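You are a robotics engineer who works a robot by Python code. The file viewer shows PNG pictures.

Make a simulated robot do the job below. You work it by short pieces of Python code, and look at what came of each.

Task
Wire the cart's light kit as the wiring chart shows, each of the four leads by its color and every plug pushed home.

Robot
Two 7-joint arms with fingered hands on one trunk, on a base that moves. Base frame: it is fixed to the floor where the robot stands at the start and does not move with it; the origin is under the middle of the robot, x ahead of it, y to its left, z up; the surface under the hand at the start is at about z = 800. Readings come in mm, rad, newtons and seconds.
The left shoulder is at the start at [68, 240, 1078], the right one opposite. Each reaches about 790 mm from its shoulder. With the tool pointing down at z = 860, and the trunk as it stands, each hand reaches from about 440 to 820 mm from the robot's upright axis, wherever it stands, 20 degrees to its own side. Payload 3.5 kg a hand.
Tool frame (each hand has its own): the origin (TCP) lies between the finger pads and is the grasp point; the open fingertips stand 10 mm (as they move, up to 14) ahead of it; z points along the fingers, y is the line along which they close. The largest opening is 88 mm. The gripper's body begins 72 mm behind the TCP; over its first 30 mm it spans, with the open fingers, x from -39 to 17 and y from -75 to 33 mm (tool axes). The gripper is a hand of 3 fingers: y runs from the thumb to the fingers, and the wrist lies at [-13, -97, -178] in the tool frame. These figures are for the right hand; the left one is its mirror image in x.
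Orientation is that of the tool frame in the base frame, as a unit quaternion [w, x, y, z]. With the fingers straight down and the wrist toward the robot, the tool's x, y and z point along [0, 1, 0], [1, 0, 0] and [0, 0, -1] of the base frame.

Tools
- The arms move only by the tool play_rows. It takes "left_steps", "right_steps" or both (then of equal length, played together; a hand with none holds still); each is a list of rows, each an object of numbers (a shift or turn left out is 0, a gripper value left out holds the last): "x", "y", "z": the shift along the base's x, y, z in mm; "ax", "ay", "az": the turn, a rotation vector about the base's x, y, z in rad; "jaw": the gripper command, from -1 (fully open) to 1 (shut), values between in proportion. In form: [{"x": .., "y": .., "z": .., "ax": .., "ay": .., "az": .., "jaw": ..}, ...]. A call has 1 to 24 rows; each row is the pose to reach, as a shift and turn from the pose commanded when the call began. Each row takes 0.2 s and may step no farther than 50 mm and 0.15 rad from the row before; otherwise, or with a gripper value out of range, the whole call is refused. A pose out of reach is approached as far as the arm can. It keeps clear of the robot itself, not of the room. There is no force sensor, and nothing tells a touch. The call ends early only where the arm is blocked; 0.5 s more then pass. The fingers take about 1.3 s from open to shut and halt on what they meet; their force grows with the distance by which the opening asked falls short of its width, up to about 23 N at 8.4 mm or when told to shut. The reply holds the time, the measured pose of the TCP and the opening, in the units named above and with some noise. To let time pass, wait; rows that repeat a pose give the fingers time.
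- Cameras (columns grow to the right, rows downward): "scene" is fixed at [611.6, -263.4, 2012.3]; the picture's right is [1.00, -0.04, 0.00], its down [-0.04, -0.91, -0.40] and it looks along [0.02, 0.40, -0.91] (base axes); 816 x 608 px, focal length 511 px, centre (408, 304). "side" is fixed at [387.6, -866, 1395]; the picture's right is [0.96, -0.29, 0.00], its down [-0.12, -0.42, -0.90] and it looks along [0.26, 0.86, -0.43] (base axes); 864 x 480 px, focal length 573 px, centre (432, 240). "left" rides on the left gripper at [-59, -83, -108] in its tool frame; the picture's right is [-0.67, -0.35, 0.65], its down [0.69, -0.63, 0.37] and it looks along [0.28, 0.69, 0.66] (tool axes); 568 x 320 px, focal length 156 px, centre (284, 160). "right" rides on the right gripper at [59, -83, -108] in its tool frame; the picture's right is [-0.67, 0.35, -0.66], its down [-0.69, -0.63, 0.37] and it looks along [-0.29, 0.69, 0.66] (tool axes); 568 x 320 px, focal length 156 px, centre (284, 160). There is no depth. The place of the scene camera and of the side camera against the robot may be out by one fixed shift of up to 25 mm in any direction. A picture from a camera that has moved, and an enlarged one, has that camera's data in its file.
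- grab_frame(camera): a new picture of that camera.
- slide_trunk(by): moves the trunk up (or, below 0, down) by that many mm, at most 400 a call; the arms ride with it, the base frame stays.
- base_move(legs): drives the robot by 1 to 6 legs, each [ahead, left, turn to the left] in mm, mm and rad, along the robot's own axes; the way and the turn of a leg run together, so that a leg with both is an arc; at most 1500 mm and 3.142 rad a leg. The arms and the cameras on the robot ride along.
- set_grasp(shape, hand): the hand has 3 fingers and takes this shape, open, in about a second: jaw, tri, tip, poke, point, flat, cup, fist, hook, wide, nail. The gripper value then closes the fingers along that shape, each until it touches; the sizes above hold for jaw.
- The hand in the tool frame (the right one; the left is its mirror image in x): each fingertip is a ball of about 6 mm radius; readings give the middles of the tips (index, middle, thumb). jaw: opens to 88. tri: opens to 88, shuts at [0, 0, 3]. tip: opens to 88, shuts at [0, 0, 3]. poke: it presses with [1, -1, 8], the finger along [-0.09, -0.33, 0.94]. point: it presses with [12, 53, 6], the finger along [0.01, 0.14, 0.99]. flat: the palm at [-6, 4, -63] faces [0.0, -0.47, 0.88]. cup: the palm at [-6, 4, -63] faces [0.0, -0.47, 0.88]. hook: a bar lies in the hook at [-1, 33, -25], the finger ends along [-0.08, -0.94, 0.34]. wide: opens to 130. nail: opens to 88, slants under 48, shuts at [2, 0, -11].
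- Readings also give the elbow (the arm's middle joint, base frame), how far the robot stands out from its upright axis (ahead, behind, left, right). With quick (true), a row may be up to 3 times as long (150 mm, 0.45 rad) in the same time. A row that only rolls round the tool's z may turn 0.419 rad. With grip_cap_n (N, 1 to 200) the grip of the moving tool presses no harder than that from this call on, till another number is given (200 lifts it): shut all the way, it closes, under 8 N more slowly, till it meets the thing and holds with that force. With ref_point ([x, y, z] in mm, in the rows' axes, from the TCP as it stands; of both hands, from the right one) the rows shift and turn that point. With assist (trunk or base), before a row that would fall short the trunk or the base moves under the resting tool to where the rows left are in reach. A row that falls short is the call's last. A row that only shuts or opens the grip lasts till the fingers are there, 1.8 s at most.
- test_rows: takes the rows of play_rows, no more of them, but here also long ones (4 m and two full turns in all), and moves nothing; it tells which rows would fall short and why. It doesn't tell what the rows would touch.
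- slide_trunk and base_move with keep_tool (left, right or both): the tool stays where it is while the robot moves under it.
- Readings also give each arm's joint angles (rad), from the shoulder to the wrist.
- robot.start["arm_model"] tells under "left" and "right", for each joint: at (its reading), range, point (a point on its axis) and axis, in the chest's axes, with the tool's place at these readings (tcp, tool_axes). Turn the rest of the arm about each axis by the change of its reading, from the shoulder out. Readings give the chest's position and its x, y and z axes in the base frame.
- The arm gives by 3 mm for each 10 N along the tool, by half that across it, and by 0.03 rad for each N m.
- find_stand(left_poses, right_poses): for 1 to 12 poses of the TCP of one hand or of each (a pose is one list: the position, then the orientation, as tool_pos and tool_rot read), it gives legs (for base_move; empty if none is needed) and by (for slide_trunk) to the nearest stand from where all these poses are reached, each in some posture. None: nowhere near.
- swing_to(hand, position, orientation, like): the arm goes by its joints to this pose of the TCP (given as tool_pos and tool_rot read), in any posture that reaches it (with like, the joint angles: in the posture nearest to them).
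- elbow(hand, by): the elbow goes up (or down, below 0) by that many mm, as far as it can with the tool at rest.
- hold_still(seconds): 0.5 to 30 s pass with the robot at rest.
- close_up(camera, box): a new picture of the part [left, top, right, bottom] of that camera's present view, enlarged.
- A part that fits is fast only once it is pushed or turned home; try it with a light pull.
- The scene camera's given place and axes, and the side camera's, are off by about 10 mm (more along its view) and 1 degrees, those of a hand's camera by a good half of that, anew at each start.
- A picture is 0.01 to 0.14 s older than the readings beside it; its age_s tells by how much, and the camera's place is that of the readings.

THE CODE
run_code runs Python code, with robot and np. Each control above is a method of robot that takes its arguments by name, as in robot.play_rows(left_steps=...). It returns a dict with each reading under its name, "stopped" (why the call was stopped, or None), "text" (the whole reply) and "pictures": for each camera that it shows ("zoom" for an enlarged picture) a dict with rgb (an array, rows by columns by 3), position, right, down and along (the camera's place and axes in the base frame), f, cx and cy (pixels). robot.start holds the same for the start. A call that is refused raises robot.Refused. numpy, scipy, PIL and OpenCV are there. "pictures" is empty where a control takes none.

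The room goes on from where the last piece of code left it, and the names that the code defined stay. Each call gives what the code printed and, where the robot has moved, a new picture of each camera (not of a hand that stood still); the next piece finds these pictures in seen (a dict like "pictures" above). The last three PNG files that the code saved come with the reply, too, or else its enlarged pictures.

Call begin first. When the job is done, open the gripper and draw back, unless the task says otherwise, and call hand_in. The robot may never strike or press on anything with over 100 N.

Request:
begin()

```text
The code runs in /workdir/runs/start0.
time: 0.0
left_tool_pos: [332.5, 380.4, 1124.9]
left_tool_rot: [0.0, 0.708, 0.707, 0.001]
left_grip_width: 87.7
left_shape: jaw
left_fingertips: [[-4.3, 49.5, 1.9], [9.0, 49.8, 2.5], [-0.4, -49.8, 1.2]]
left_joint angles: [-0.431, 1.62, 1.52, 2.201, 2.513, -2.075, 1.346]
left_elbow: [58.9, 534.6, 1127.3]
right_tool_pos: [340.6, 41.3, 1073.1]
right_tool_rot: [0.0, 0.707, 0.708, 0.0]
right_grip_width: 87.5
right_shape: jaw
right_fingertips: [[5.3, 49.0, 2.4], [-9.4, 49.5, 2.5], [0.0, -49.8, 0.9]]
right_joint angles: [2.435, 0.672, -1.293, 2.149, -2.14, 1.983, -1.78]
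right_elbow: [328.6, -245.7, 1298.1]
trunk travel left (down, up): [-163.0, 291.0]
robot x, y, heading: [0.8, -0.3, -0.002]
stands out: [407.0, 232.0, 610.0, 307.0]
chest position: [41.1, 1.4, 1080.5]
chest axes: [[0.9745, -0.0004, -0.2244], [0.0, 1.0, -0.0016], [0.2244, 0.0016, 0.9745]]
at 0 s; pictures: scene, right, left, side
```

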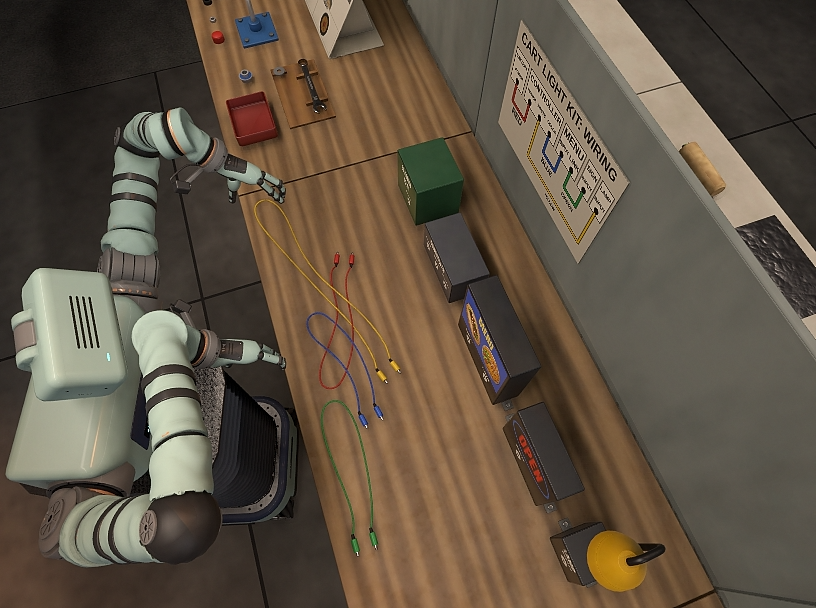

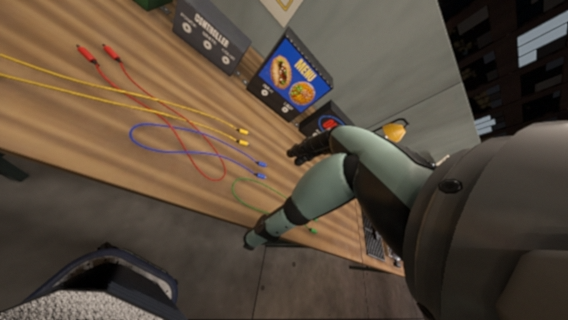

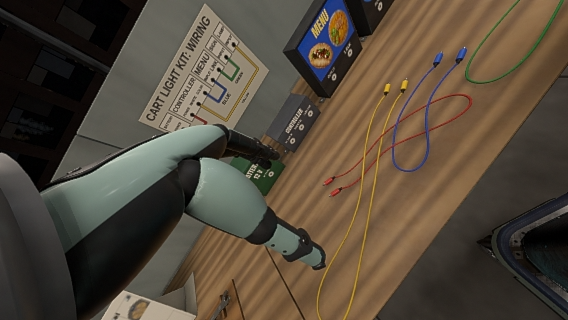

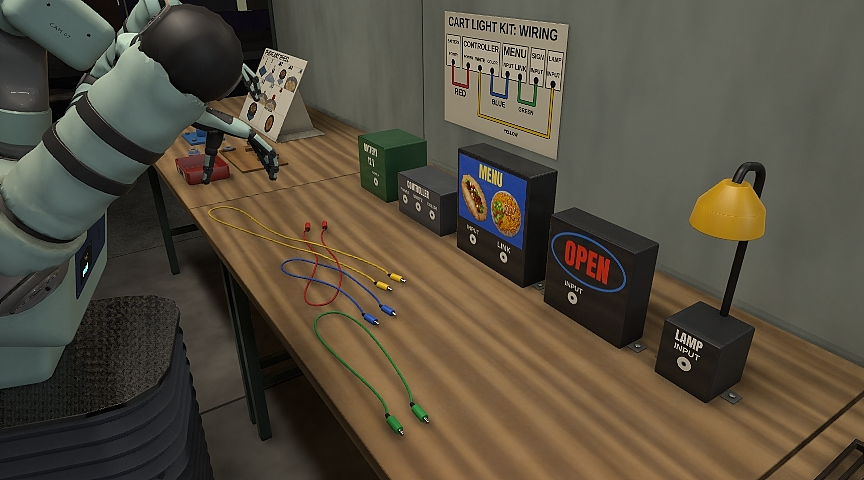

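```python
from PIL import Image
import json
def save(p,name):
    Image.fromarray(np.asarray(p['rgb']).astype(np.uint8)).save(name)
def cu(cam,box,name):
    r=robot.close_up(camera=cam,box=box)
    p=r['pictures']['zoom']; save(p,name); return p
print(robot.start.keys())
print(robot.start['arm_model'])
for c,p in robot.start['pictures'].items():
    print(c,{k:v for k,v in p.items() if k!='rgb'})
a=cu('side',[430,0,590,165],'a.png')
b=cu('side',[345,120,565,290],'b.png')
c=cu('side',[270,210,450,450],'c.png')
print({k:v for k,v in a.items() if k!='rgb'},a['rgb'].shape)
```

```text
dict_keys(['stopped', 'text', 'time', 'left_tool_pos', 'left_tool_rot', 'left_grip_width', 'left_shape', 'left_fingertips', 'left_joint angles', 'left_elbow', 'right_tool_pos', 'right_tool_rot', 'right_grip_width', 'right_shape', 'right_fingertips', 'right_joint angles', 'right_elbow', 'trunk travel left (down, up)', 'robot x, y, heading', 'stands out', 'chest position', 'chest axes', 'pictures', 'arm_model'])
{'left': {'at': [-0.43162, 1.61897, 1.51983, 2.20016, 2.51345, -2.07572, 1.34652], 'range': [[-1.15192, 2.96706], [-0.40143, 2.56563], [-2.56563, 2.56563], [0.03491, 2.51327], [-2.86234, 2.86234], [-2.86234, 2.86234], [-3.00197, 3.00197]], 'point': [[37.0, 171.2, 1.0], [28.6, 238.1, 2.8], [19.2, 327.7, 9.3], [10.0, 536.3, 50.1], [54.0, 504.5, 129.2], [136.5, 388.4, 261.5], [178.7, 388.5, 226.2]], 'axis': [[0.0011, -0.9549, -0.297], [0.9092, 0.1246, -0.3972], [0.1048, -0.9919, -0.0713], [0.8876, 0.1256, -0.4432], [-0.4244, 0.5974, -0.6804], [-0.9254, -0.1922, -0.3267], [-0.7668, -0.0019, 0.6419]], 'slides': [False, False, False, False, False, False, False], 'tcp': [271.1, 376.1, 110.1], 'tool_axes': [[-0.0004, 1.0, 0.0024], [0.9741, -0.0002, 0.226], [0.226, 0.0025, -0.9741]]}, 'right': {'at':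 [2.43439, 0.67143, -1.29329, 2.14815, -2.13977, 1.98217, -1.77971], 'range': [[-1.15192, 2.96706], [-0.40143, 2.56563], [-2.56563, 2.56563], [0.03491, 2.51327], [-2.86234, 2.86234], [-2.86234, 2.86234], [-3.00197, 3.00197]], 'point': [[37.1, -174.8, 0.5], [50.0, -231.9, 33.9], [104.5, -244.4, 104.8], [232.3, -245.0, 275.0], [218.4, -150.3, 269.6], [157.2, 25.2, 212.3], [199.4, 25.3, 177.0]], 'axis': [[-0.0004, -0.9558, 0.294], [0.7618, -0.1908, -0.6192], [0.6036, -0.1384, 0.7852], [-0.7971, -0.0827, 0.5981], [-0.3145, 0.9025, -0.2943], [-0.1614, 0.1816, -0.97], [0.7661, 0.0023, -0.6427]], 'slides': [False, False, False, False, False, False, False], 'tcp': [291.6, 38.4, 60.9], 'tool_axes': [[-0.0011, 1.0, 0.0023], [0.9743, 0.0005, 0.2251], [0.2251, 0.0025, -0.9743]]}}
scene {'position': array([ 611.6, -263.4, 2012.3]), 'right': array([ 0.999 , -0.0439,  0.    ]), 'down': array([-0.0401, -0.914 , -0.4037]), 'along': array([ 0.0177,  0.4033, -0.9149]), 'f': 510.9, 'cx': 408.0, 'cy': 304.0, 'age_s': 0.047}
right {'position': array([ 257.6,   99.4, 1182.4]), 'right': array([ 0.3498, -0.6692,  0.6557]), 'down': array([-0.6299, -0.6861, -0.3641]), 'along': array([ 0.6935, -0.2856, -0.6615]), 'f': 156.0, 'cx': 284.0, 'cy': 160.0, 'age_s': 0.027}
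left {'position': array([ 248. ,  320.3, 1234. ]), 'right': array([-0.3493, -0.6702, -0.6547]), 'down': array([-0.6288,  0.6858, -0.3665]), 'along': array([ 0.6946,  0.2836, -0.661 ]), 'f': 156.0, 'cx': 284.0, 'cy': 160.0, 'age_s': 0.023}
side {'position': array([ 387.6, -866. , 1395. ]), 'right': array([ 0.9583, -0.2859,  0.    ]), 'down': array([-0.1238, -0.4151, -0.9013]), 'along': array([ 0.2576,  0.8637, -0.4331]), 'f': 572.9, 'cx': 432.0, 'cy': 240.0, 'age_s': 0.052}
{'position': array([ 387.6, -866. , 1395. ]), 'right': array([ 0.9583, -0.2859,  0.    ]), 'down': array([-0.1238, -0.4151, -0.9013]), 'along': array([ 0.2576,  0.8637, -0.4331]), 'f': 1666.5, 'cx': 205.1, 'cy': 698.2, 'age_s': 0.052} (480, 864, 3)
at 0 s; pictures: a.png, b.png, c.png
```

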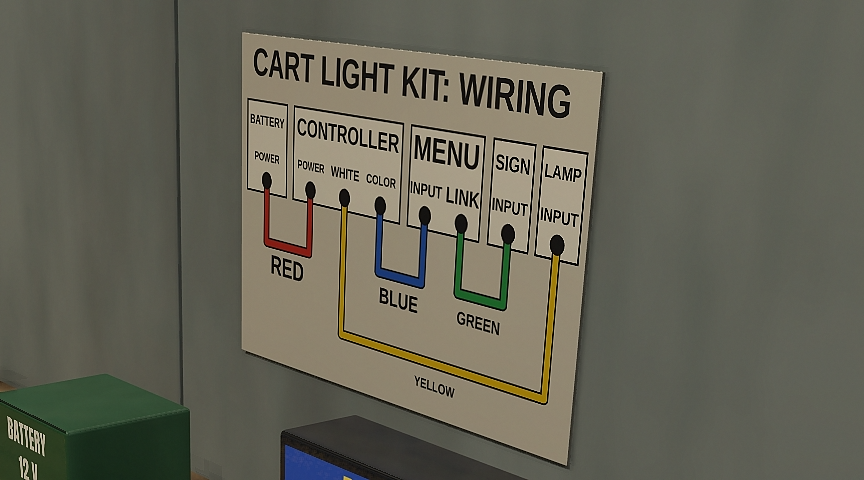

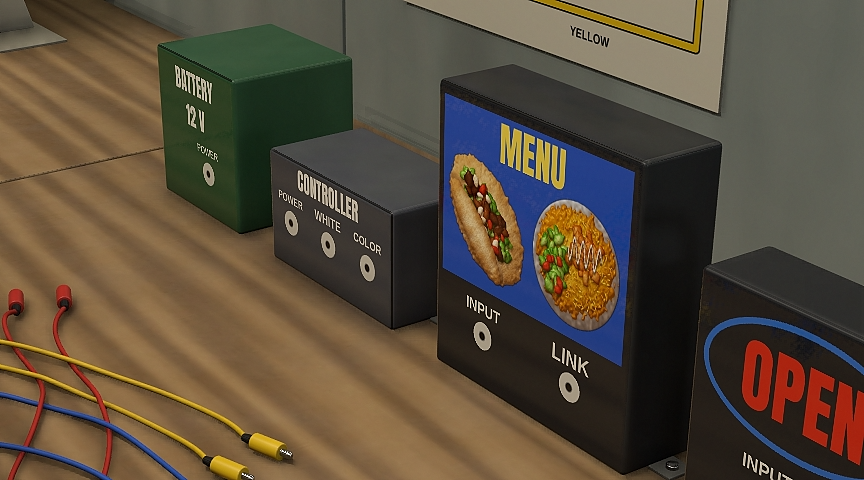

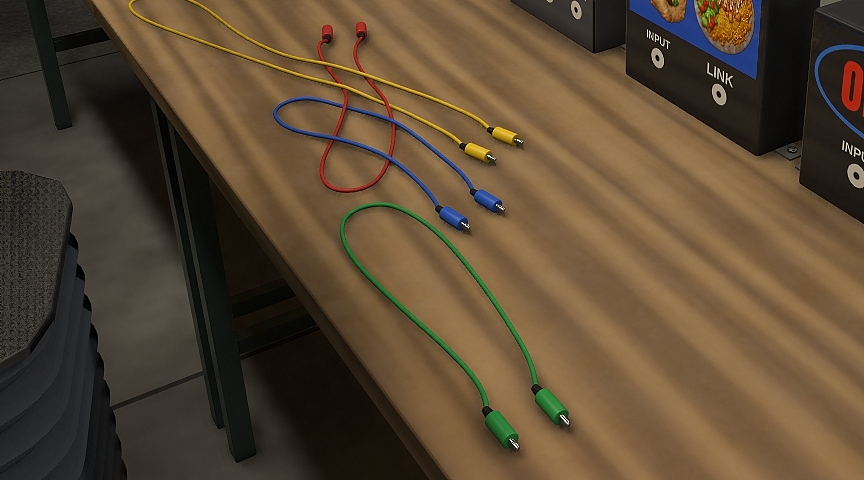

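```python
a=cu('scene',[290,240,430,440],'a.png')
b=cu('side',[370,390,450,445],'b.png')
c=cu('scene',[330,515,410,575],'c.png')
```

```text
at 0 s; pictures: a.png, b.png, c.png
```

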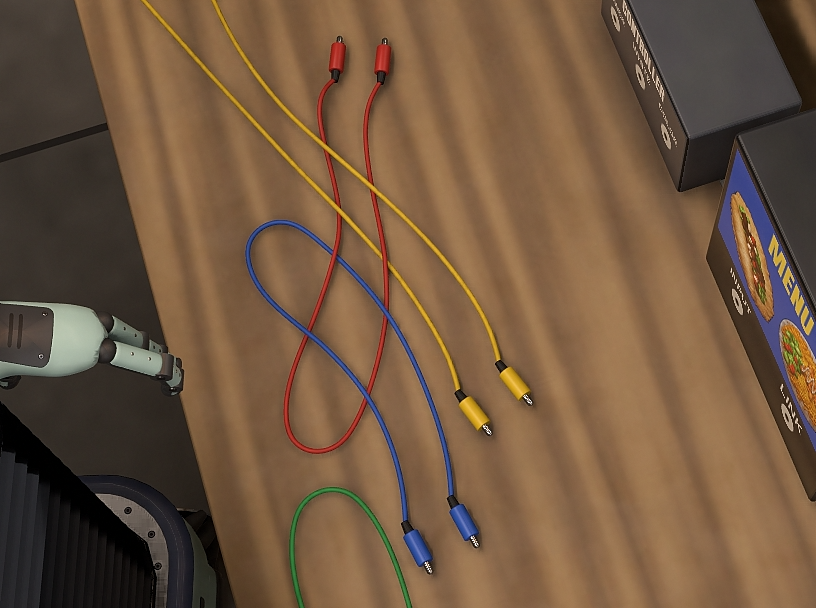

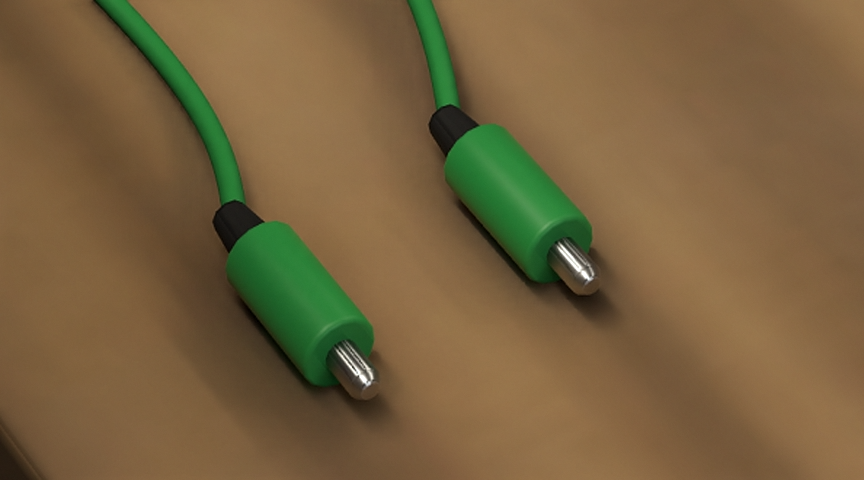

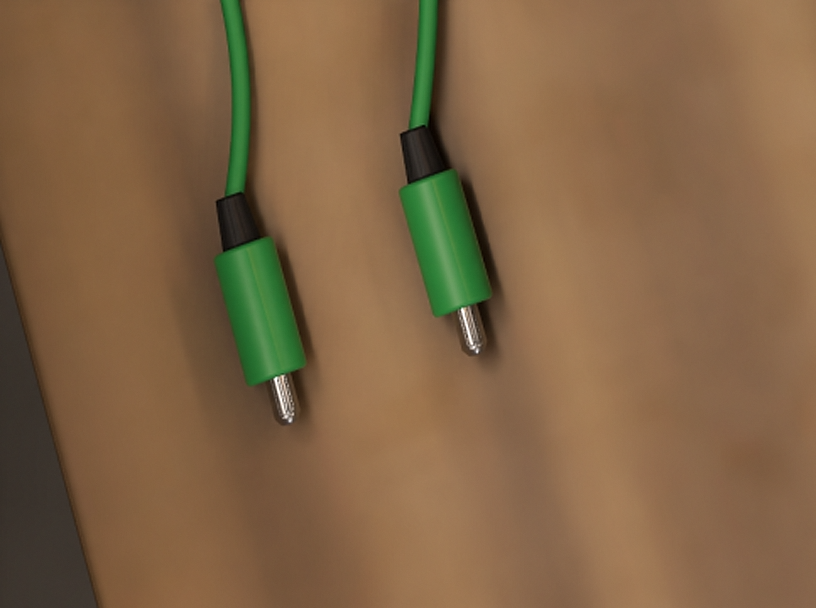

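```python
import cv2
from scipy.spatial.transform import Rotation as Rot
def ray(p,u,v):
    d=p['along']+p['right']*(u-p['cx'])/p['f']+p['down']*(v-p['cy'])/p['f']
    return np.array(p['position'],float),d/np.linalg.norm(d)
def proj(p,X):
    d=np.array(X,float)-p['position']
    z=d@p['along']
    return np.stack([p['cx']+p['f']*(d@p['right'])/z,p['cy']+p['f']*(d@p['down'])/z],-1)
def onz(p,u,v,z):
    o,d=ray(p,u,v); return o+d*(z-o[2])/d[2]
def tri(rs):
    A=np.zeros((3,3));b=np.zeros(3)
    for o,d in rs:
        M=np.eye(3)-np.outer(d,d);A+=M;b+=M@o
    X=np.linalg.solve(A,b)
    return X,[round(float(np.linalg.norm(np.cross(X-o,d))),1) for o,d in rs]
np.set_printoptions(precision=2,suppress=True,linewidth=160)
S=robot.start['pictures']
A1=cu('scene',[380,160,540,320],'a.png')
A2=cu('scene',[440,330,620,600],'b.png')
A3=cu('side',[530,200,770,410],'c.png')
```

```text
at 0 s; pictures: a.png, b.png, c.png
```

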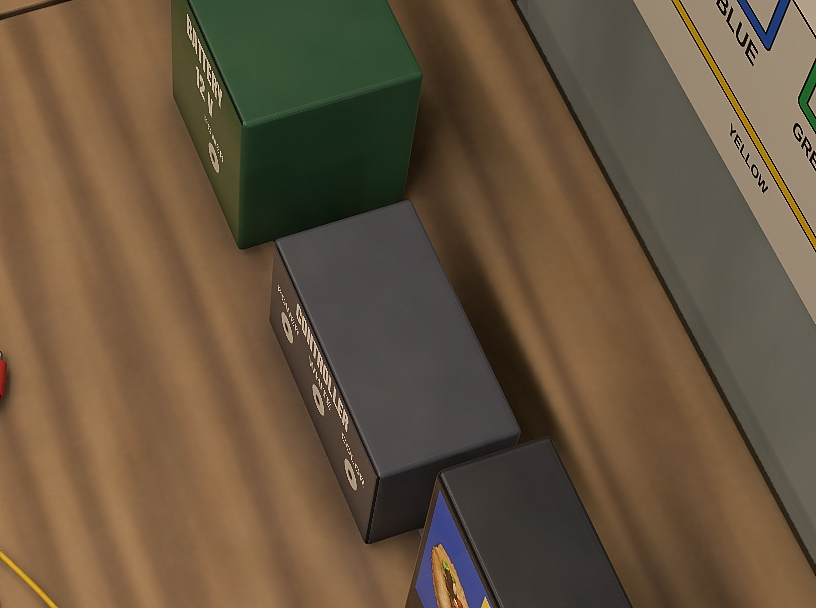

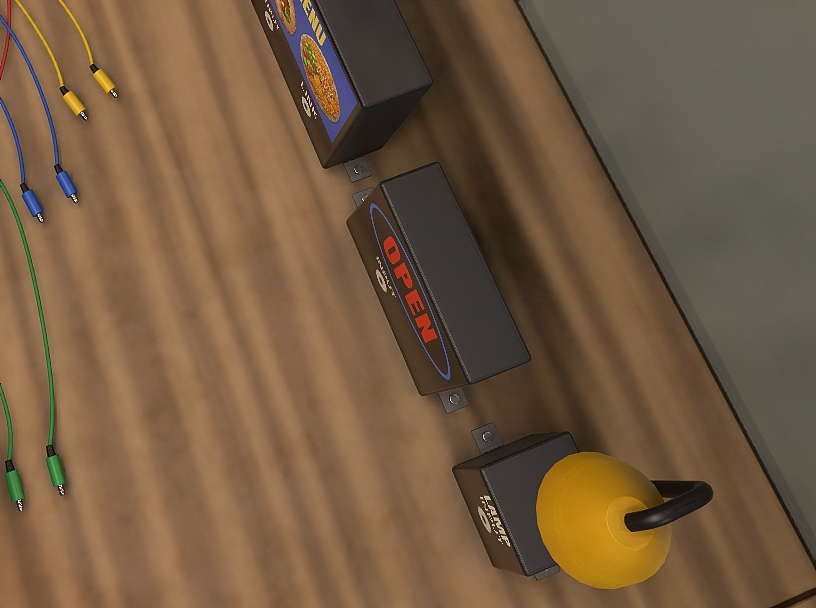

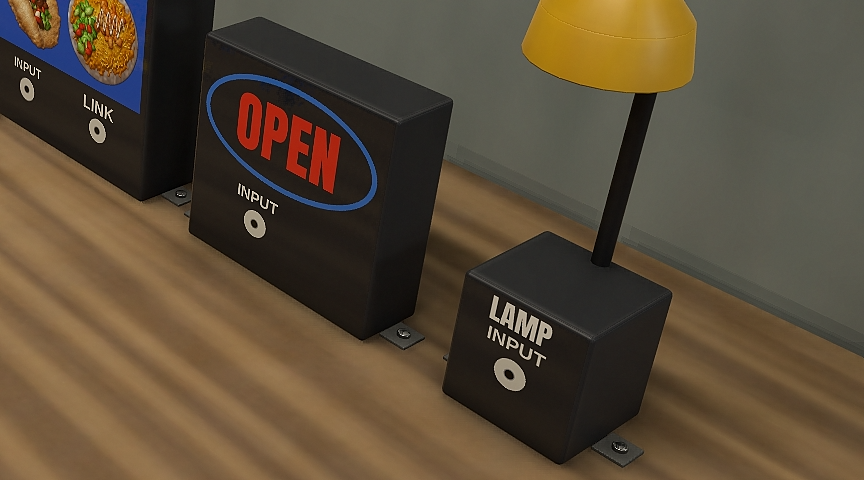

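```python
B1=cu('side',[345,120,565,290],'t.png')
C1=cu('side',[270,210,450,450],'t.png')
P1=cu('scene',[290,240,430,440],'t.png')
pts={
'bat':((A1,214,158),(B1,209,174)),
'cP':((A1,287,327),(B1,291,222)),
'cW':((A1,318,399),(B1,328,245)),
'cC':((A1,351,474),(B1,367,268)),
'mI':((A2,269,20),(B1,482,336)),
'mL':((A2,306,107),(B1,569,387)),
'sI':((A2,381,281),(A3,254,224)),
'lI':((A2,484,519),(A3,509,374)),
'r1':((P1,337,57),(C1,327,33)),
'r2':((P1,383,59),(C1,361,30)),
'y1':((P1,474,413),(C1,477,153)),
'y2':((P1,515,382),(C1,504,136)),
'b1':((P1,418,548),(C1,452,217)),
'b2':((P1,464,522),(C1,487,200)),
'g1':((A2,14,484),(C1,500,428)),
'g2':((A2,56,469),(C1,552,406)),
'bat_top':((A1,244,125),(B1,235,81)),
'con_top':((A1,379,476),(B1,393,213)),
'con_bot':((A1,368,543),(B1,392,328)),
'menu_top':((A2,363,107),(B1,644,163)),
'menu_bot':((A2,326,168),(B1,622,474)),
'sign_top':((A2,468,384),(A3,401,122)),
'sign_bot':((A2,423,395),(A3,362,341)),
'lamp_top':((A2,481,468),(A3,467,272)),
'lamp_bot':((A2,454,467),(A3,443,391)),
}
L0={}
for k,v in pts.items():
    X,e=tri([ray(*a) for a in v]); L0[k]=X; print(k,X,e)
for uv in [(187,0),(240,195),(347,607)]:
    print('edge',onz(S['scene'],*uv,800))
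```

```text
bat [650.01 528.45 885.71] [1.2, 1.2]
cP [693.   391.32 885.21] [1.5, 1.5]
cW [710.58 337.03 883.27] [1.8, 1.8]
cC [728.06 281.52 883.09] [1.6, 1.6]
mI [773.   138.53 881.85] [2.3, 2.3]
mL [801.71  43.74 882.38] [2.3, 2.3]
sI [ 855.33 -128.6   881.05] [2.2, 2.2]
lI [ 919.22 -334.32  881.05] [2.1, 2.1]
r1 [456.01 388.23 843.35] [1.7, 1.7]
r2 [495.23 384.34 843.8 ] [1.5, 1.5]
y1 [566.06  69.97 841.11] [1.9, 1.9]
y2 [598.4   93.38 841.78] [1.6, 1.6]
b1 [521.86 -32.34 841.67] [2.0, 2.0]
b2 [556.78 -14.46 841.7 ] [2.1, 2.1]
g1 [ 503.34 -288.79  839.46] [3.1, 3.1]
g2 [ 542.35 -278.06  839.01] [3.2, 3.2]
bat_top [667.45 482.22 985.93] [1.7, 1.7]
con_top [739.72 251.65 940.22] [2.1, 2.1]
con_bot [739.67 250.29 842.29] [1.6, 1.6]
menu_top [ 820.21   -6.79 1060.28] [1.9, 1.9]
menu_bot [821.61  -9.1  839.49] [1.2, 1.2]
sign_top [ 888.89 -228.74 1010.52] [3.5, 3.5]
sign_bot [ 890.09 -229.24  838.02] [1.6, 1.6]
lamp_top [ 909.38 -292.29  931.97] [2.1, 2.1]
lamp_bot [ 910.06 -292.65  838.09] [1.9, 1.9]
edge [ -90.2 1472.6  800. ]
edge [169.48 632.89 800.  ]
edge [ 479.94 -403.63  800.  ]
at 0 s; pictures: t.png
```

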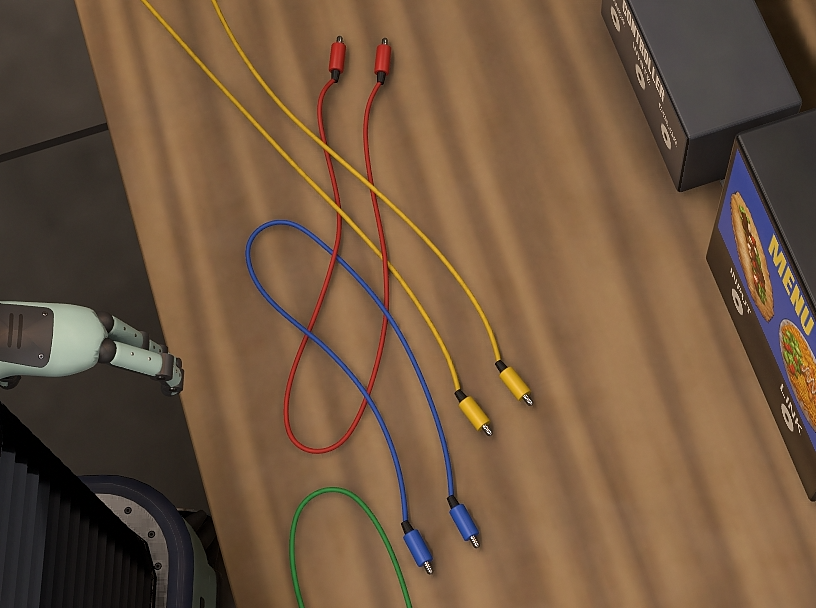

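```python
ST={}
def upd(r):
    for k,v in r.items():
        if k not in('pictures','text'): ST[k]=v
    return r
upd(robot.start)
def q2R(q): return Rot.from_quat([q[1],q[2],q[3],q[0]]).as_matrix()
def R2q(R):
    q=Rot.from_matrix(R).as_quat(); return [float(q[3]),float(q[0]),float(q[1]),float(q[2])]
def pose(h): return np.array(ST[h+'_tool_pos'],float),q2R(ST[h+'_tool_rot'])
def jaw(h,v,n=1,**kw):
    r=upd(robot.play_rows(**{h+'_steps':[{'jaw':v}]*n},**kw)); return r
r=robot.grab_frame(camera='right'); print(r.keys()); print(r['text'])
for sh in ['tip','tri','nail','jaw']:
    r=upd(robot.set_grasp(shape=sh,hand='right'))
    print(sh,'open',r['right_fingertips'],r['right_grip_width'])
    for v in [0.0,0.4,0.68,1.0]:
        r=jaw('right',v)
        print('  ',v,r['right_fingertips'],r['right_grip_width'])
        if v==0.68:
            cu('side',[190,100,310,200],'t.png')
print(r['text'])
```

```text
dict_keys(['stopped', 'text', 'taken', 'pictures'])
taken
tip open [[0.5, 49.1, 2.2], [-8.3, -2.8, -34.9], [0.0, -49.8, 0.9]] 88.1
   0.0 [[0.6, 26.9, 2.3], [-8.1, -3.3, -40.1], [0.2, -29.2, 3.1]] 43.7
   0.4 [[-0.1, 17.1, 3.5], [-8.1, -3.3, -40.1], [0.3, -18.2, 2.2]] 25.0
   0.68 [[0.2, 11.5, 3.3], [-7.6, -2.9, -39.5], [-0.1, -13.6, 2.3]] 15.0
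   1.0 [[1.1, 3.5, 4.1], [-7.6, -2.9, -39.5], [-0.6, -5.7, 1.4]] 0.0
tri open [[5.1, 47.5, 3.0], [-7.1, 47.5, 3.6], [0.0, -43.8, 3.1]] 81.4
   0.0 [[7.3, 28.1, 3.6], [-7.3, 26.1, 3.2], [-0.5, -27.9, 1.6]] 43.3
   0.4 [[7.1, 18.0, 3.3], [-8.2, 20.5, 2.8], [0.3, -18.5, 2.1]] 28.1
   0.68 [[6.1, 6.8, 2.1], [-8.1, 8.6, 0.6], [1.4, -4.3, -0.6]] 14.1
   1.0 [[7.4, 1.9, 3.4], [-6.6, 1.4, 2.8], [0.3, -3.1, 2.2]] 0.0
nail open [[1.2, 47.1, 2.7], [-8.4, -4.0, -39.5], [0.5, -46.2, 1.8]] 81.4
   0.0 [[1.3, 25.8, -11.7], [-6.9, -4.5, -41.0], [0.0, -29.3, -11.6]] 44.9
   0.4 [[1.1, 18.8, -9.7], [-6.9, -4.5, -41.0], [0.5, -20.1, -13.0]] 27.0
   0.68 [[3.1, 11.9, -10.7], [-6.5, -3.3, -39.4], [1.6, -13.1, -11.4]] 14.3
   1.0 [[4.0, 2.1, -11.2], [-7.3, -3.1, -40.5], [2.3, -6.0, -11.8]] 0.2
jaw open [[4.1, 45.2, 2.2], [-9.0, 42.5, 4.1], [-0.2, -47.0, 1.8]] 77.2
   0.0 [[5.1, 27.6, 2.4], [-8.5, 27.9, 2.5], [0.0, -27.9, 2.4]] 42.8
   0.4 [[5.2, 19.7, 3.9], [-9.2, 19.4, 3.1], [0.1, -17.6, 2.3]] 24.5
   0.68 [[5.1, 12.3, 2.3], [-9.3, 13.0, 3.2], [-0.2, -12.4, 1.1]] 14.1
   1.0 [[6.6, 1.0, 3.1], [-8.2, 1.7, 1.7], [-1.1, -2.9, 2.2]] 0.1
time: 25.5
left_tool_pos: [332.7, 380.7, 1125.1]
left_tool_rot: [0.0, 0.708, 0.707, 0.0]
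left_grip_width: 87.7
left_shape: jaw
left_fingertips: [[-4.3, 49.5, 1.9], [9.0, 49.8, 2.5], [-0.4, -49.8, 1.2]]
left_joint angles: [-0.431, 1.62, 1.518, 2.197, 2.513, -2.075, 1.346]
left_elbow: [58.9, 534.6, 1127.3]
right_tool_pos: [337.7, 40.4, 1076.0]
right_tool_rot: [0.0, 0.707, 0.708, -0.002]
right_grip_width: 0.1
right_shape: jaw
right_fingertips: [[6.6, 1.0, 3.1], [-8.2, 1.7, 1.7], [-1.1, -2.9, 2.2]]
right_joint angles: [2.436, 0.675, -1.29, 2.15, -2.135, 1.984, -1.782]
right_elbow: [325.5, -243.4, 1299.8]
right joints allow a turn about the tool's z of: [5.236, -1.222]
trunk travel left (down, up): [-163.0, 291.0]
robot x, y, heading: [0.8, -0.3, -0.002]
stands out: [406.0, 232.0, 610.0, 307.0]
chest position: [41.0, 1.4, 1080.5]
chest axes: [[0.9745, -0.0004, -0.2244], [0.0, 1.0, -0.0016], [0.2244, 0.0016, 0.9745]]
at 26 s; pictures: scene, right, side, t.png
```

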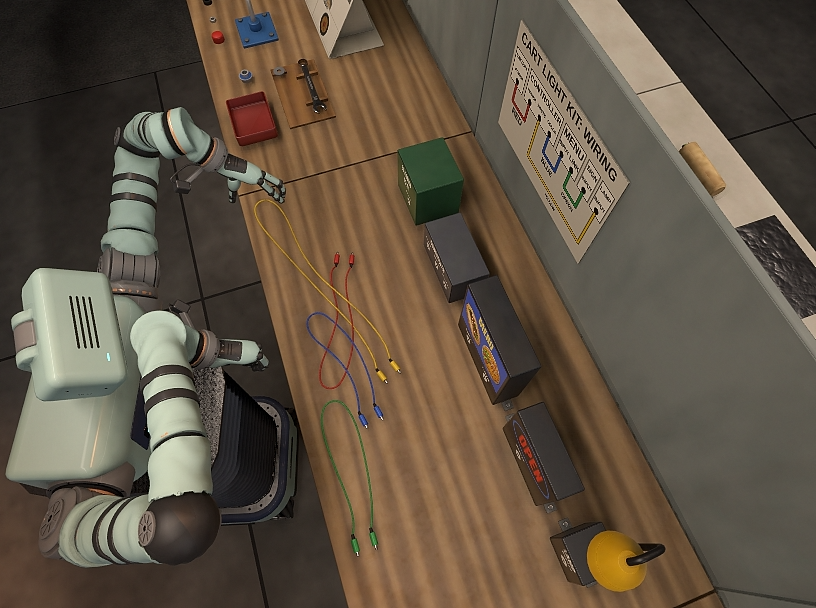

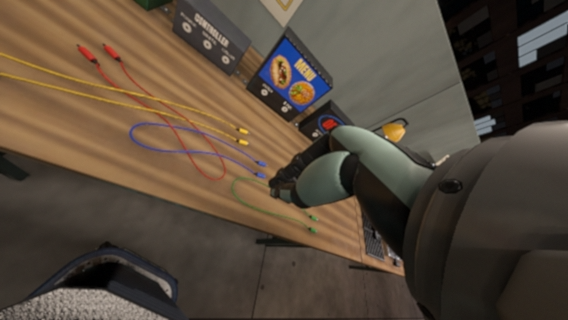

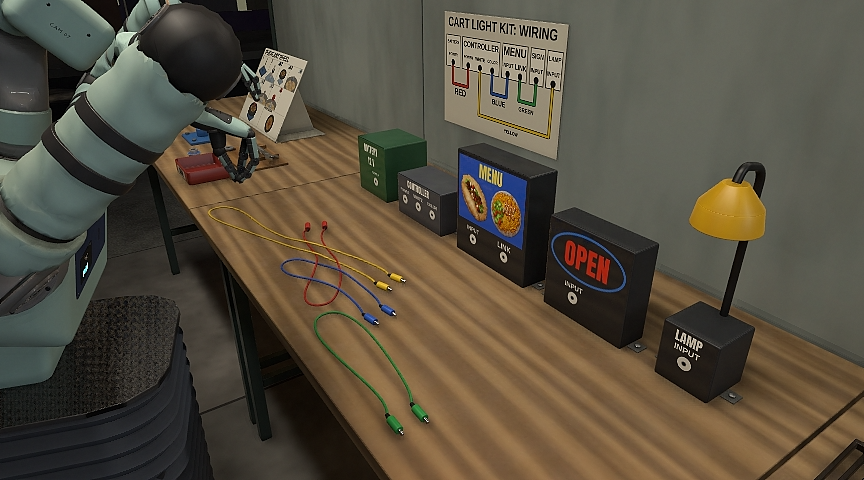

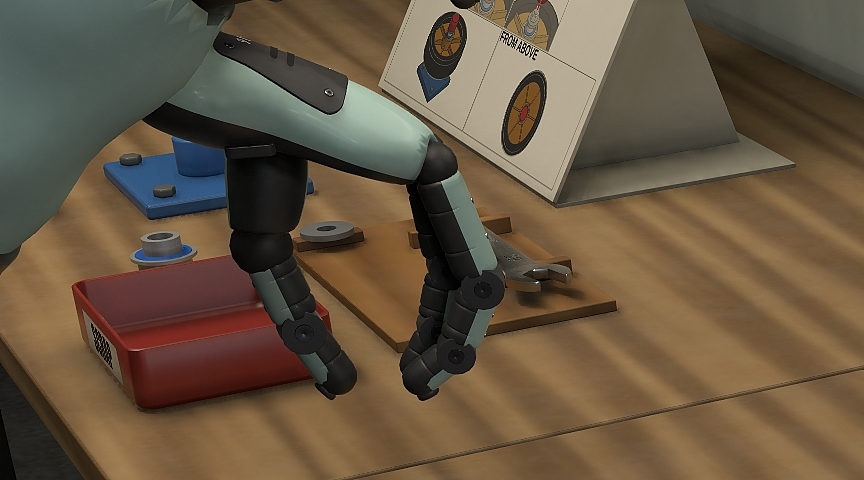

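```python
from scipy.optimize import least_squares
AM=robot.start['arm_model']
def fk(h,q,chest=None,full=False):
    m=AM[h]; R=np.eye(3); t=np.zeros(3); P=[]
    for i in range(7):
        p=np.array(m['point'][i]); a=np.array(m['axis'][i]); a=a/np.linalg.norm(a)
        P.append(R@p+t)
        Ri=Rot.from_rotvec(a*(q[i]-m['at'][i])).as_matrix()
        t=t+R@(p-Ri@p); R=R@Ri
    pos=R@np.array(m['tcp'])+t; Rt=R@np.array(m['tool_axes']).T
    cp,C=chest if chest is not None else (np.array(ST['chest position']),np.array(ST['chest axes']).T)
    if full: return C@pos+cp,C@Rt,np.array(P)@C.T+cp
    return C@pos+cp,C@Rt
print(fk('right',ST['right_joint angles'])[0],pose('right')[0])
def Rz(a): return Rot.from_euler('z',a,degrees=True).as_matrix()
def Rax(ax,a): return Rot.from_rotvec(np.array(ax,float)/np.linalg.norm(ax)*np.radians(a)).as_matrix()
def graspR(h,yaw,tilt=20,roll=0):
    # pin direction at yaw (deg); fingers lean toward the pin by tilt; roll about the pin axis
    p=np.array([np.cos(np.radians(yaw)),np.sin(np.radians(yaw)),0]); d=np.array([0,0,-1.])
    t=np.radians(tilt)
    z=d*np.cos(t)+p*np.sin(t); f=p*np.cos(t)-d*np.sin(t)
    x=-f if h=='right' else f
    R=np.stack([x,np.cross(z,x),z],1)
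    return Rax(p,roll)@R
def iks(h,pos,R,chest=None,n=30,seed=0):
    rg=np.array(AM[h]['range']); rng=np.random.default_rng(seed); out=[]
    mid=rg.mean(1); half=(rg[:,1]-rg[:,0])/2
    def res(q):
        p,Rr=fk(h,q,chest)
        return np.r_[(p-pos),200*Rot.from_matrix(Rr@R.T).as_rotvec(),0.5*((q-mid)/half)**3]
    for i in range(n):
        s=least_squares(res,mid+half*rng.uniform(-.8,.8,7),bounds=(rg[:,0],rg[:,1]),max_nfev=40)
        if np.linalg.norm(s.fun[:6])<1.5 and not any(np.abs(s.x-o).max()<0.3 for o in out): out.append(s.x)
    return out
def rows_to(h,pos,R,step=40,rstep=0.12,j=None,start=None):
    p0,R0=pose(h) if start is None else start
    dp=np.array(pos,float)-p0; rv=Rot.from_matrix(R@R0.T).as_rotvec()
    n=int(max(1,np.ceil(np.linalg.norm(dp)/step),np.ceil(np.linalg.norm(rv)/rstep)))
    rows=[]
    for i in range(1,n+1):
        s=i/n; r=dict(zip(['x','y','z','ax','ay','az'],[float(v) for v in np.r_[dp*s,rv*s]]))
        if j is not None: r['jaw']=j
        rows.append(r)
    return rows
def test(h,pos,R):
    rows=rows_to(h,pos,R,step=100,rstep=0.3)
    return robot.test_rows(**{h+'_steps':rows})['text']
for nm,pos,yaw in [('g2',[542,-278,830],-80),('mL',[780,37,870],17),('sI',[835,-135,870],17),('lI',[898,-340,870],17),('cW',[690,330,870],17)]:
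    R=graspR('right',yaw)
    print(nm,robot.find_stand(right_poses=[list(map(float,pos))+R2q(R)])['text'])
    for q in iks('right',np.array(pos),R,n=12): print('   ',q,'elbow',fk('right',q,full=True)[2][3])
print(onz(S['scene'],298,440,150),onz(S['scene'],270,400,600))
```

```text
[ 337.77   38.85 1075.48] [ 337.7   40.4 1076. ]
g2 legs: []
by: 0.0
    [ 1.52  1.33 -1.54  2.08  1.08 -1.36  1.5 ] elbow [ 290.82 -469.61 1107.14]
    [ 1.54  1.33 -1.57  2.08 -2.82  1.35 -2.39] elbow [ 291.88 -468.35 1111.16]
    [ 2.28 -0.36  2.57  2.05 -0.42 -0.93 -1.76] elbow [ 317.04  -24.87 1138.27]
    [-1.15  2.57  1.02  1.91  1.08 -1.03  1.57] elbow [ 286.17 -421.81 1173.24]
    [ 0.61  0.13  0.14  2.04  0.64 -2.14  0.42] elbow [ 228.17 -262.42  806.  ]
    [ 1.78  1.3  -1.88  2.07 -2.77  1.22 -2.22] elbow [ 301.91 -452.96 1147.92]
    [ 0.63  0.65 -0.21  2.04  0.98 -2.06  0.92] elbow [ 236.88 -395.73  860.67]
    [ 1.24  1.29 -1.19  2.07  1.11 -1.5   1.41] elbow [ 279.4  -478.53 1061.56]
mL legs: [[225.0, 75.0, 0.0]]
by: 0.0
sI legs: [[150.0, 0.0, 0.0], [0.0, 0.0, 0.262]]
by: -100.0
lI legs: [[300.0, -75.0, 0.0], [0.0, 0.0, 0.262]]
by: 0.0
cW legs: [[150.0, 150.0, 0.0], [0.0, 0.0, 0.262]]
by: 0.0
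[232.6   45.26 150.  ] [241.44  83.58 600.  ]
at 26 s; pictures: scene, side
```

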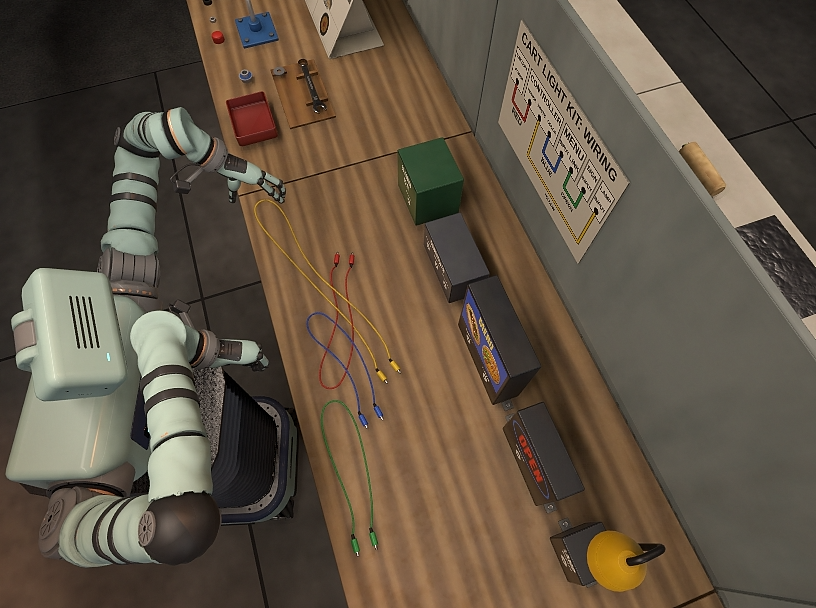

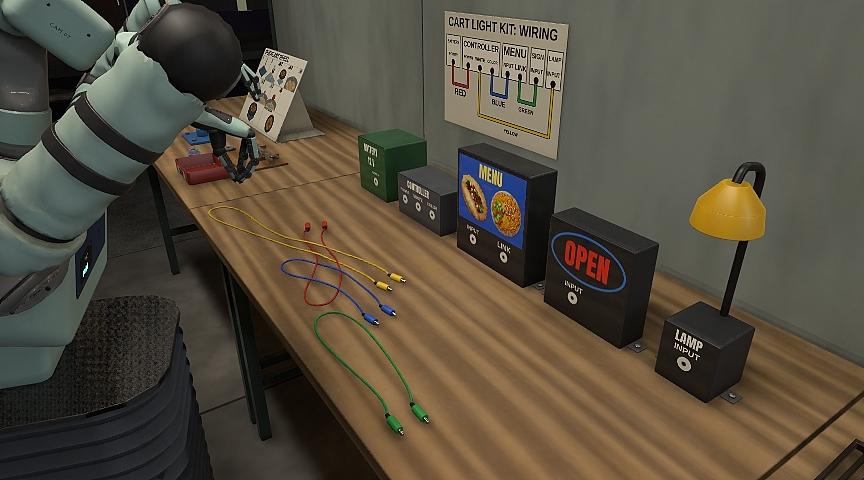

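```python
E1=cu('scene',[150,340,370,560],'a.png')
E2=cu('side',[0,200,400,480],'b.png')
E3=cu('left',[380,130,568,320],'c.png')
```

```text
at 26 s; pictures: a.png, b.png, c.png
```

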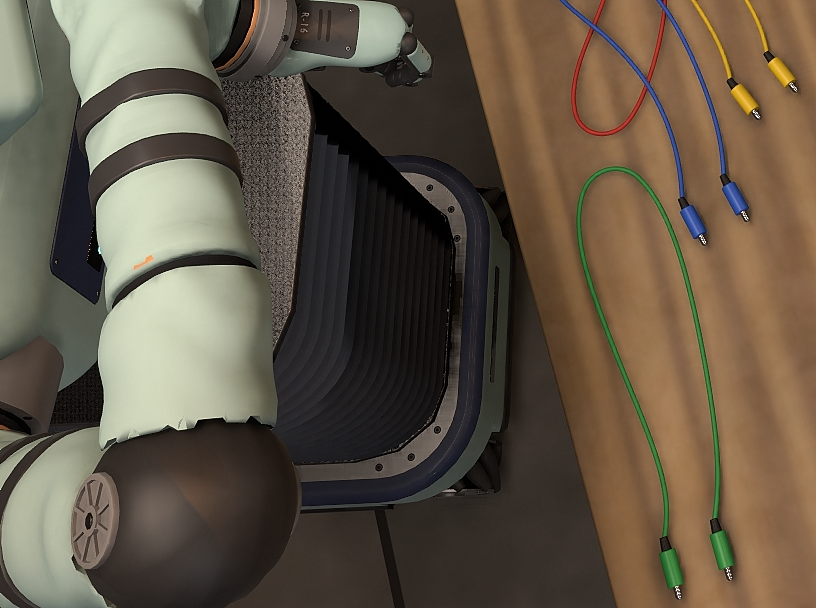

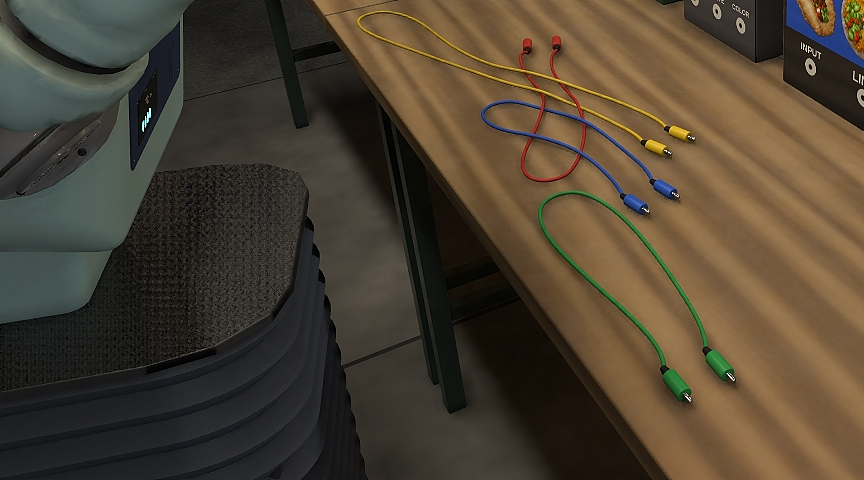

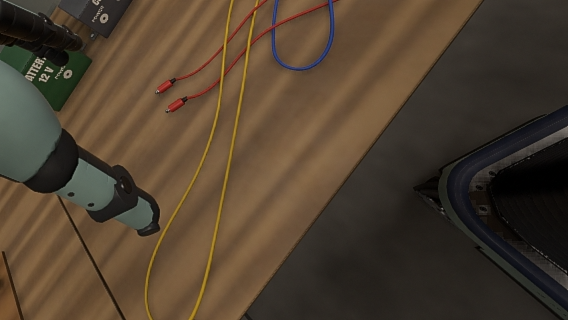

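```python
print('ped FL',tri([ray(E1,312,110),ray(E2,305,183)]))
print('ped FR',tri([ray(E1,293,315),ray(E2,277,312)]))
print('leg foot',onz(E2,460,410,30),onz(E2,437,383,30))
for uv in [(510,260),(505,430),(500,490),(500,190)]: print(onz(E1,*uv,120))
r=upd(robot.slide_trunk(by=-80)); print(r['text'])
```

```text
ped FL (array([205.04,  71.31, 860.27]), [1.7, 1.7])
ped FR (array([192.5 , -89.75, 826.02]), [0.3, 0.3])
leg foot [279.27 598.99  30.  ] [239.54 683.54  30.  ]
[221.63  71.52 120.  ]
[ 224.56 -138.77  120.  ]
[ 221.53 -208.31  120.  ]
[204.15 164.78 120.  ]
time: 27.1
left_tool_pos: [330.0, 379.6, 1045.5]
left_tool_rot: [0.002, 0.708, 0.707, 0.001]
left_grip_width: 87.7
left_shape: jaw
left_fingertips: [[-4.3, 49.5, 1.9], [9.0, 49.8, 2.5], [-0.4, -49.8, 1.2]]
left_joint angles: [-0.581, 1.546, 1.918, 2.224, 2.681, -2.173, 1.4]
left_elbow: [73.9, 534.1, 1032.7]
right_tool_pos: [369.1, 40.5, 949.9]
right_tool_rot: [-0.042, 0.705, 0.706, -0.042]
right_grip_width: 0.1
right_shape: jaw
right_fingertips: [[5.5, -3.3, 0.5], [-11.0, 1.5, 1.9], [-2.1, 4.5, -1.1]]
right_joint angles: [2.527, 0.691, -1.34, 2.161, -2.054, 1.909, -1.735]
right_elbow: [375.6, -242.8, 1188.5]
trunk travel left (down, up): [-83.0, 371.0]
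robot x, y, heading: [0.9, -0.3, -0.002]
stands out: [457.0, 244.0, 609.0, 306.0]
chest position: [78.9, 0.8, 989.3]
chest axes: [[0.9347, -0.0005, -0.3555], [0.0, 1.0, -0.0015], [0.3555, 0.0014, 0.9347]]
the right hand was carried 30.0 mm aside
at 27 s; pictures: scene, right, left, side
```

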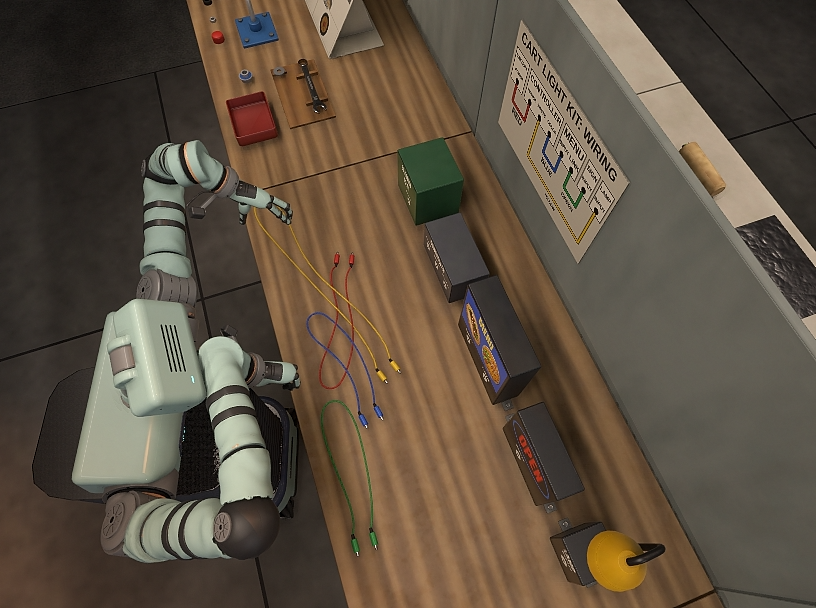

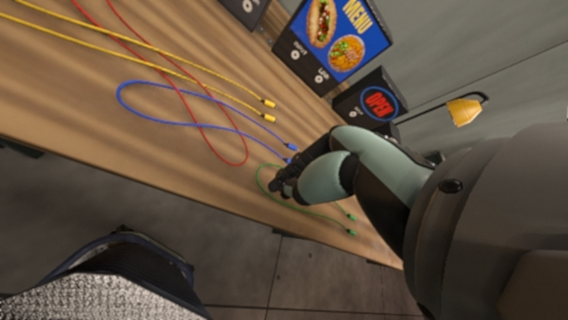

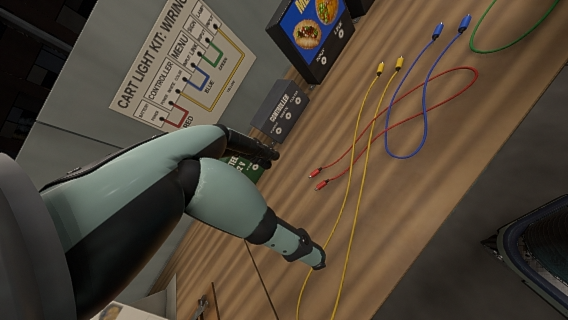

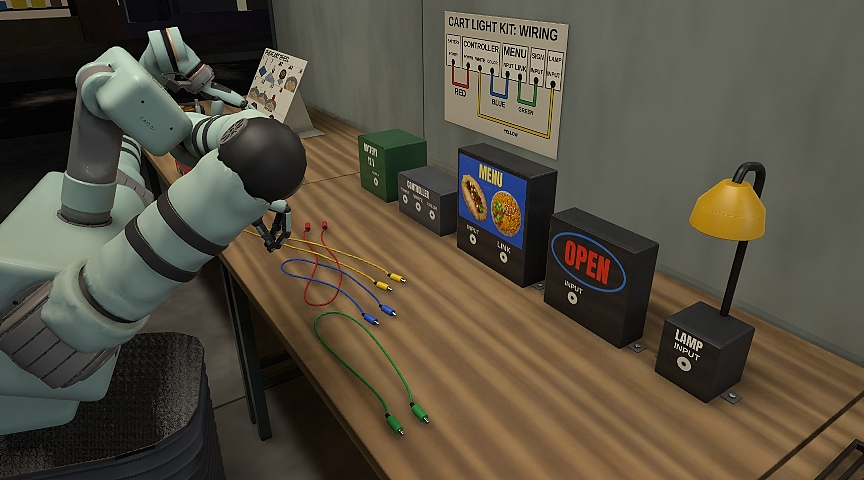

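```python
def move(h,pos,R=None,step=40,rstep=0.12,j=None,check=True,quiet=False,**kw):
    if R is None: R=pose(h)[1]
    pos=np.array(pos,float)
    for it in range(4):
        rows=rows_to(h,pos,R,step,rstep,j)
        part=rows[:24]
        r=upd(robot.play_rows(**{h+'_steps':part},**kw))
        if r['stopped']: print('STOPPED',r['stopped']); break
        if len(rows)<=24: break
    p,Rr=pose(h); e=p-pos; a=np.degrees(Rot.from_matrix(Rr@R.T).magnitude())
    if not quiet or np.linalg.norm(e)>4 or a>2: print(h,'at',p,'err',e,'ang %.1f'%a,'w',ST[h+'_grip_width'])
    if np.linalg.norm(e)>8 or a>3:
        print([l for l in r['text'].split('\n') if ':' not in l[:28] or 'short' in l])
    return r
jaw('right',-1,2)
R0=graspR('right',-90,0)
print(test('right',[420,-150,1030],R0))
move('right',[420,-150,1030],R0)
TH=np.radians(17.3)
r=upd(robot.base_move(legs=[[0,0,float(TH)],[60,-40,0]])); print(r['text'])
```

```text
right hand would fall short: row 1, 2, 3 (row 1: the arm would meet the robot's body; short by 70.0 mm and 0.035 rad; another posture of the arm reaches the last pose; with assist the robot looks for a place from which the rows are in reach)
right fingertips at the last pose, as now bent (base frame): [[469.0, -145.0, 1028.0], [470.0, -159.0, 1027.0], [370.0, -150.0, 1029.0]]
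STOPPED stopped in row 1 (right hand): the arm was blocked (arm near the robot's body); the commanded pose is now the measured one
right at [370.7  40.5 947.9] err [-49.3 190.5 -82.1] ang 7.0 w 87.5
["right hand out of reach, approached as far as the arm can: row 1 (row 1: the arm would meet the robot's body; short by 35.0 mm and 0.017 rad)", "right joints allow a turn about the tool's z of: [5.236, 0.0]", 'trunk travel left (down, up): [-83.0, 371.0]', "stopped in row 1 (right hand): the arm was blocked (arm near the robot's body); the commanded pose is now the measured one"]
time: 31.8
left_tool_pos: [271.8, 440.4, 1045.0]
left_tool_rot: [0.001, 0.592, 0.806, -0.001]
left_grip_width: 87.7
left_shape: jaw
left_fingertips: [[-4.3, 49.5, 1.9], [9.0, 49.8, 2.5], [-0.4, -49.8, 1.2]]
left_joint angles: [-0.581, 1.545, 1.911, 2.224, 2.677, -2.169, 1.398]
left_elbow: [-21.7, 515.2, 1031.0]
right_tool_pos: [410.3, 127.4, 948.0]
right_tool_rot: [-0.035, 0.591, 0.804, -0.049]
right_grip_width: 87.5
right_shape: jaw
right_fingertips: [[5.4, 48.6, 1.6], [-8.7, 50.0, 3.3], [0.0, -50.7, 2.0]]
right_joint angles: [2.524, 0.689, -1.342, 2.159, -2.056, 1.908, -1.735]
right_elbow: [502.7, -139.8, 1186.5]
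trunk travel left (down, up): [-83.0, 371.0]
robot x, y, heading: [66.5, -26.5, 0.303]
stands out: [459.0, 255.0, 609.0, 306.0]
chest position: [145.1, 3.3, 988.6]
chest axes: [[0.8924, 0.277, -0.3561], [-0.2971, 0.9548, -0.0018], [0.3396, 0.1074, 0.9344]]
at 32 s; pictures: scene, right, left, side
```

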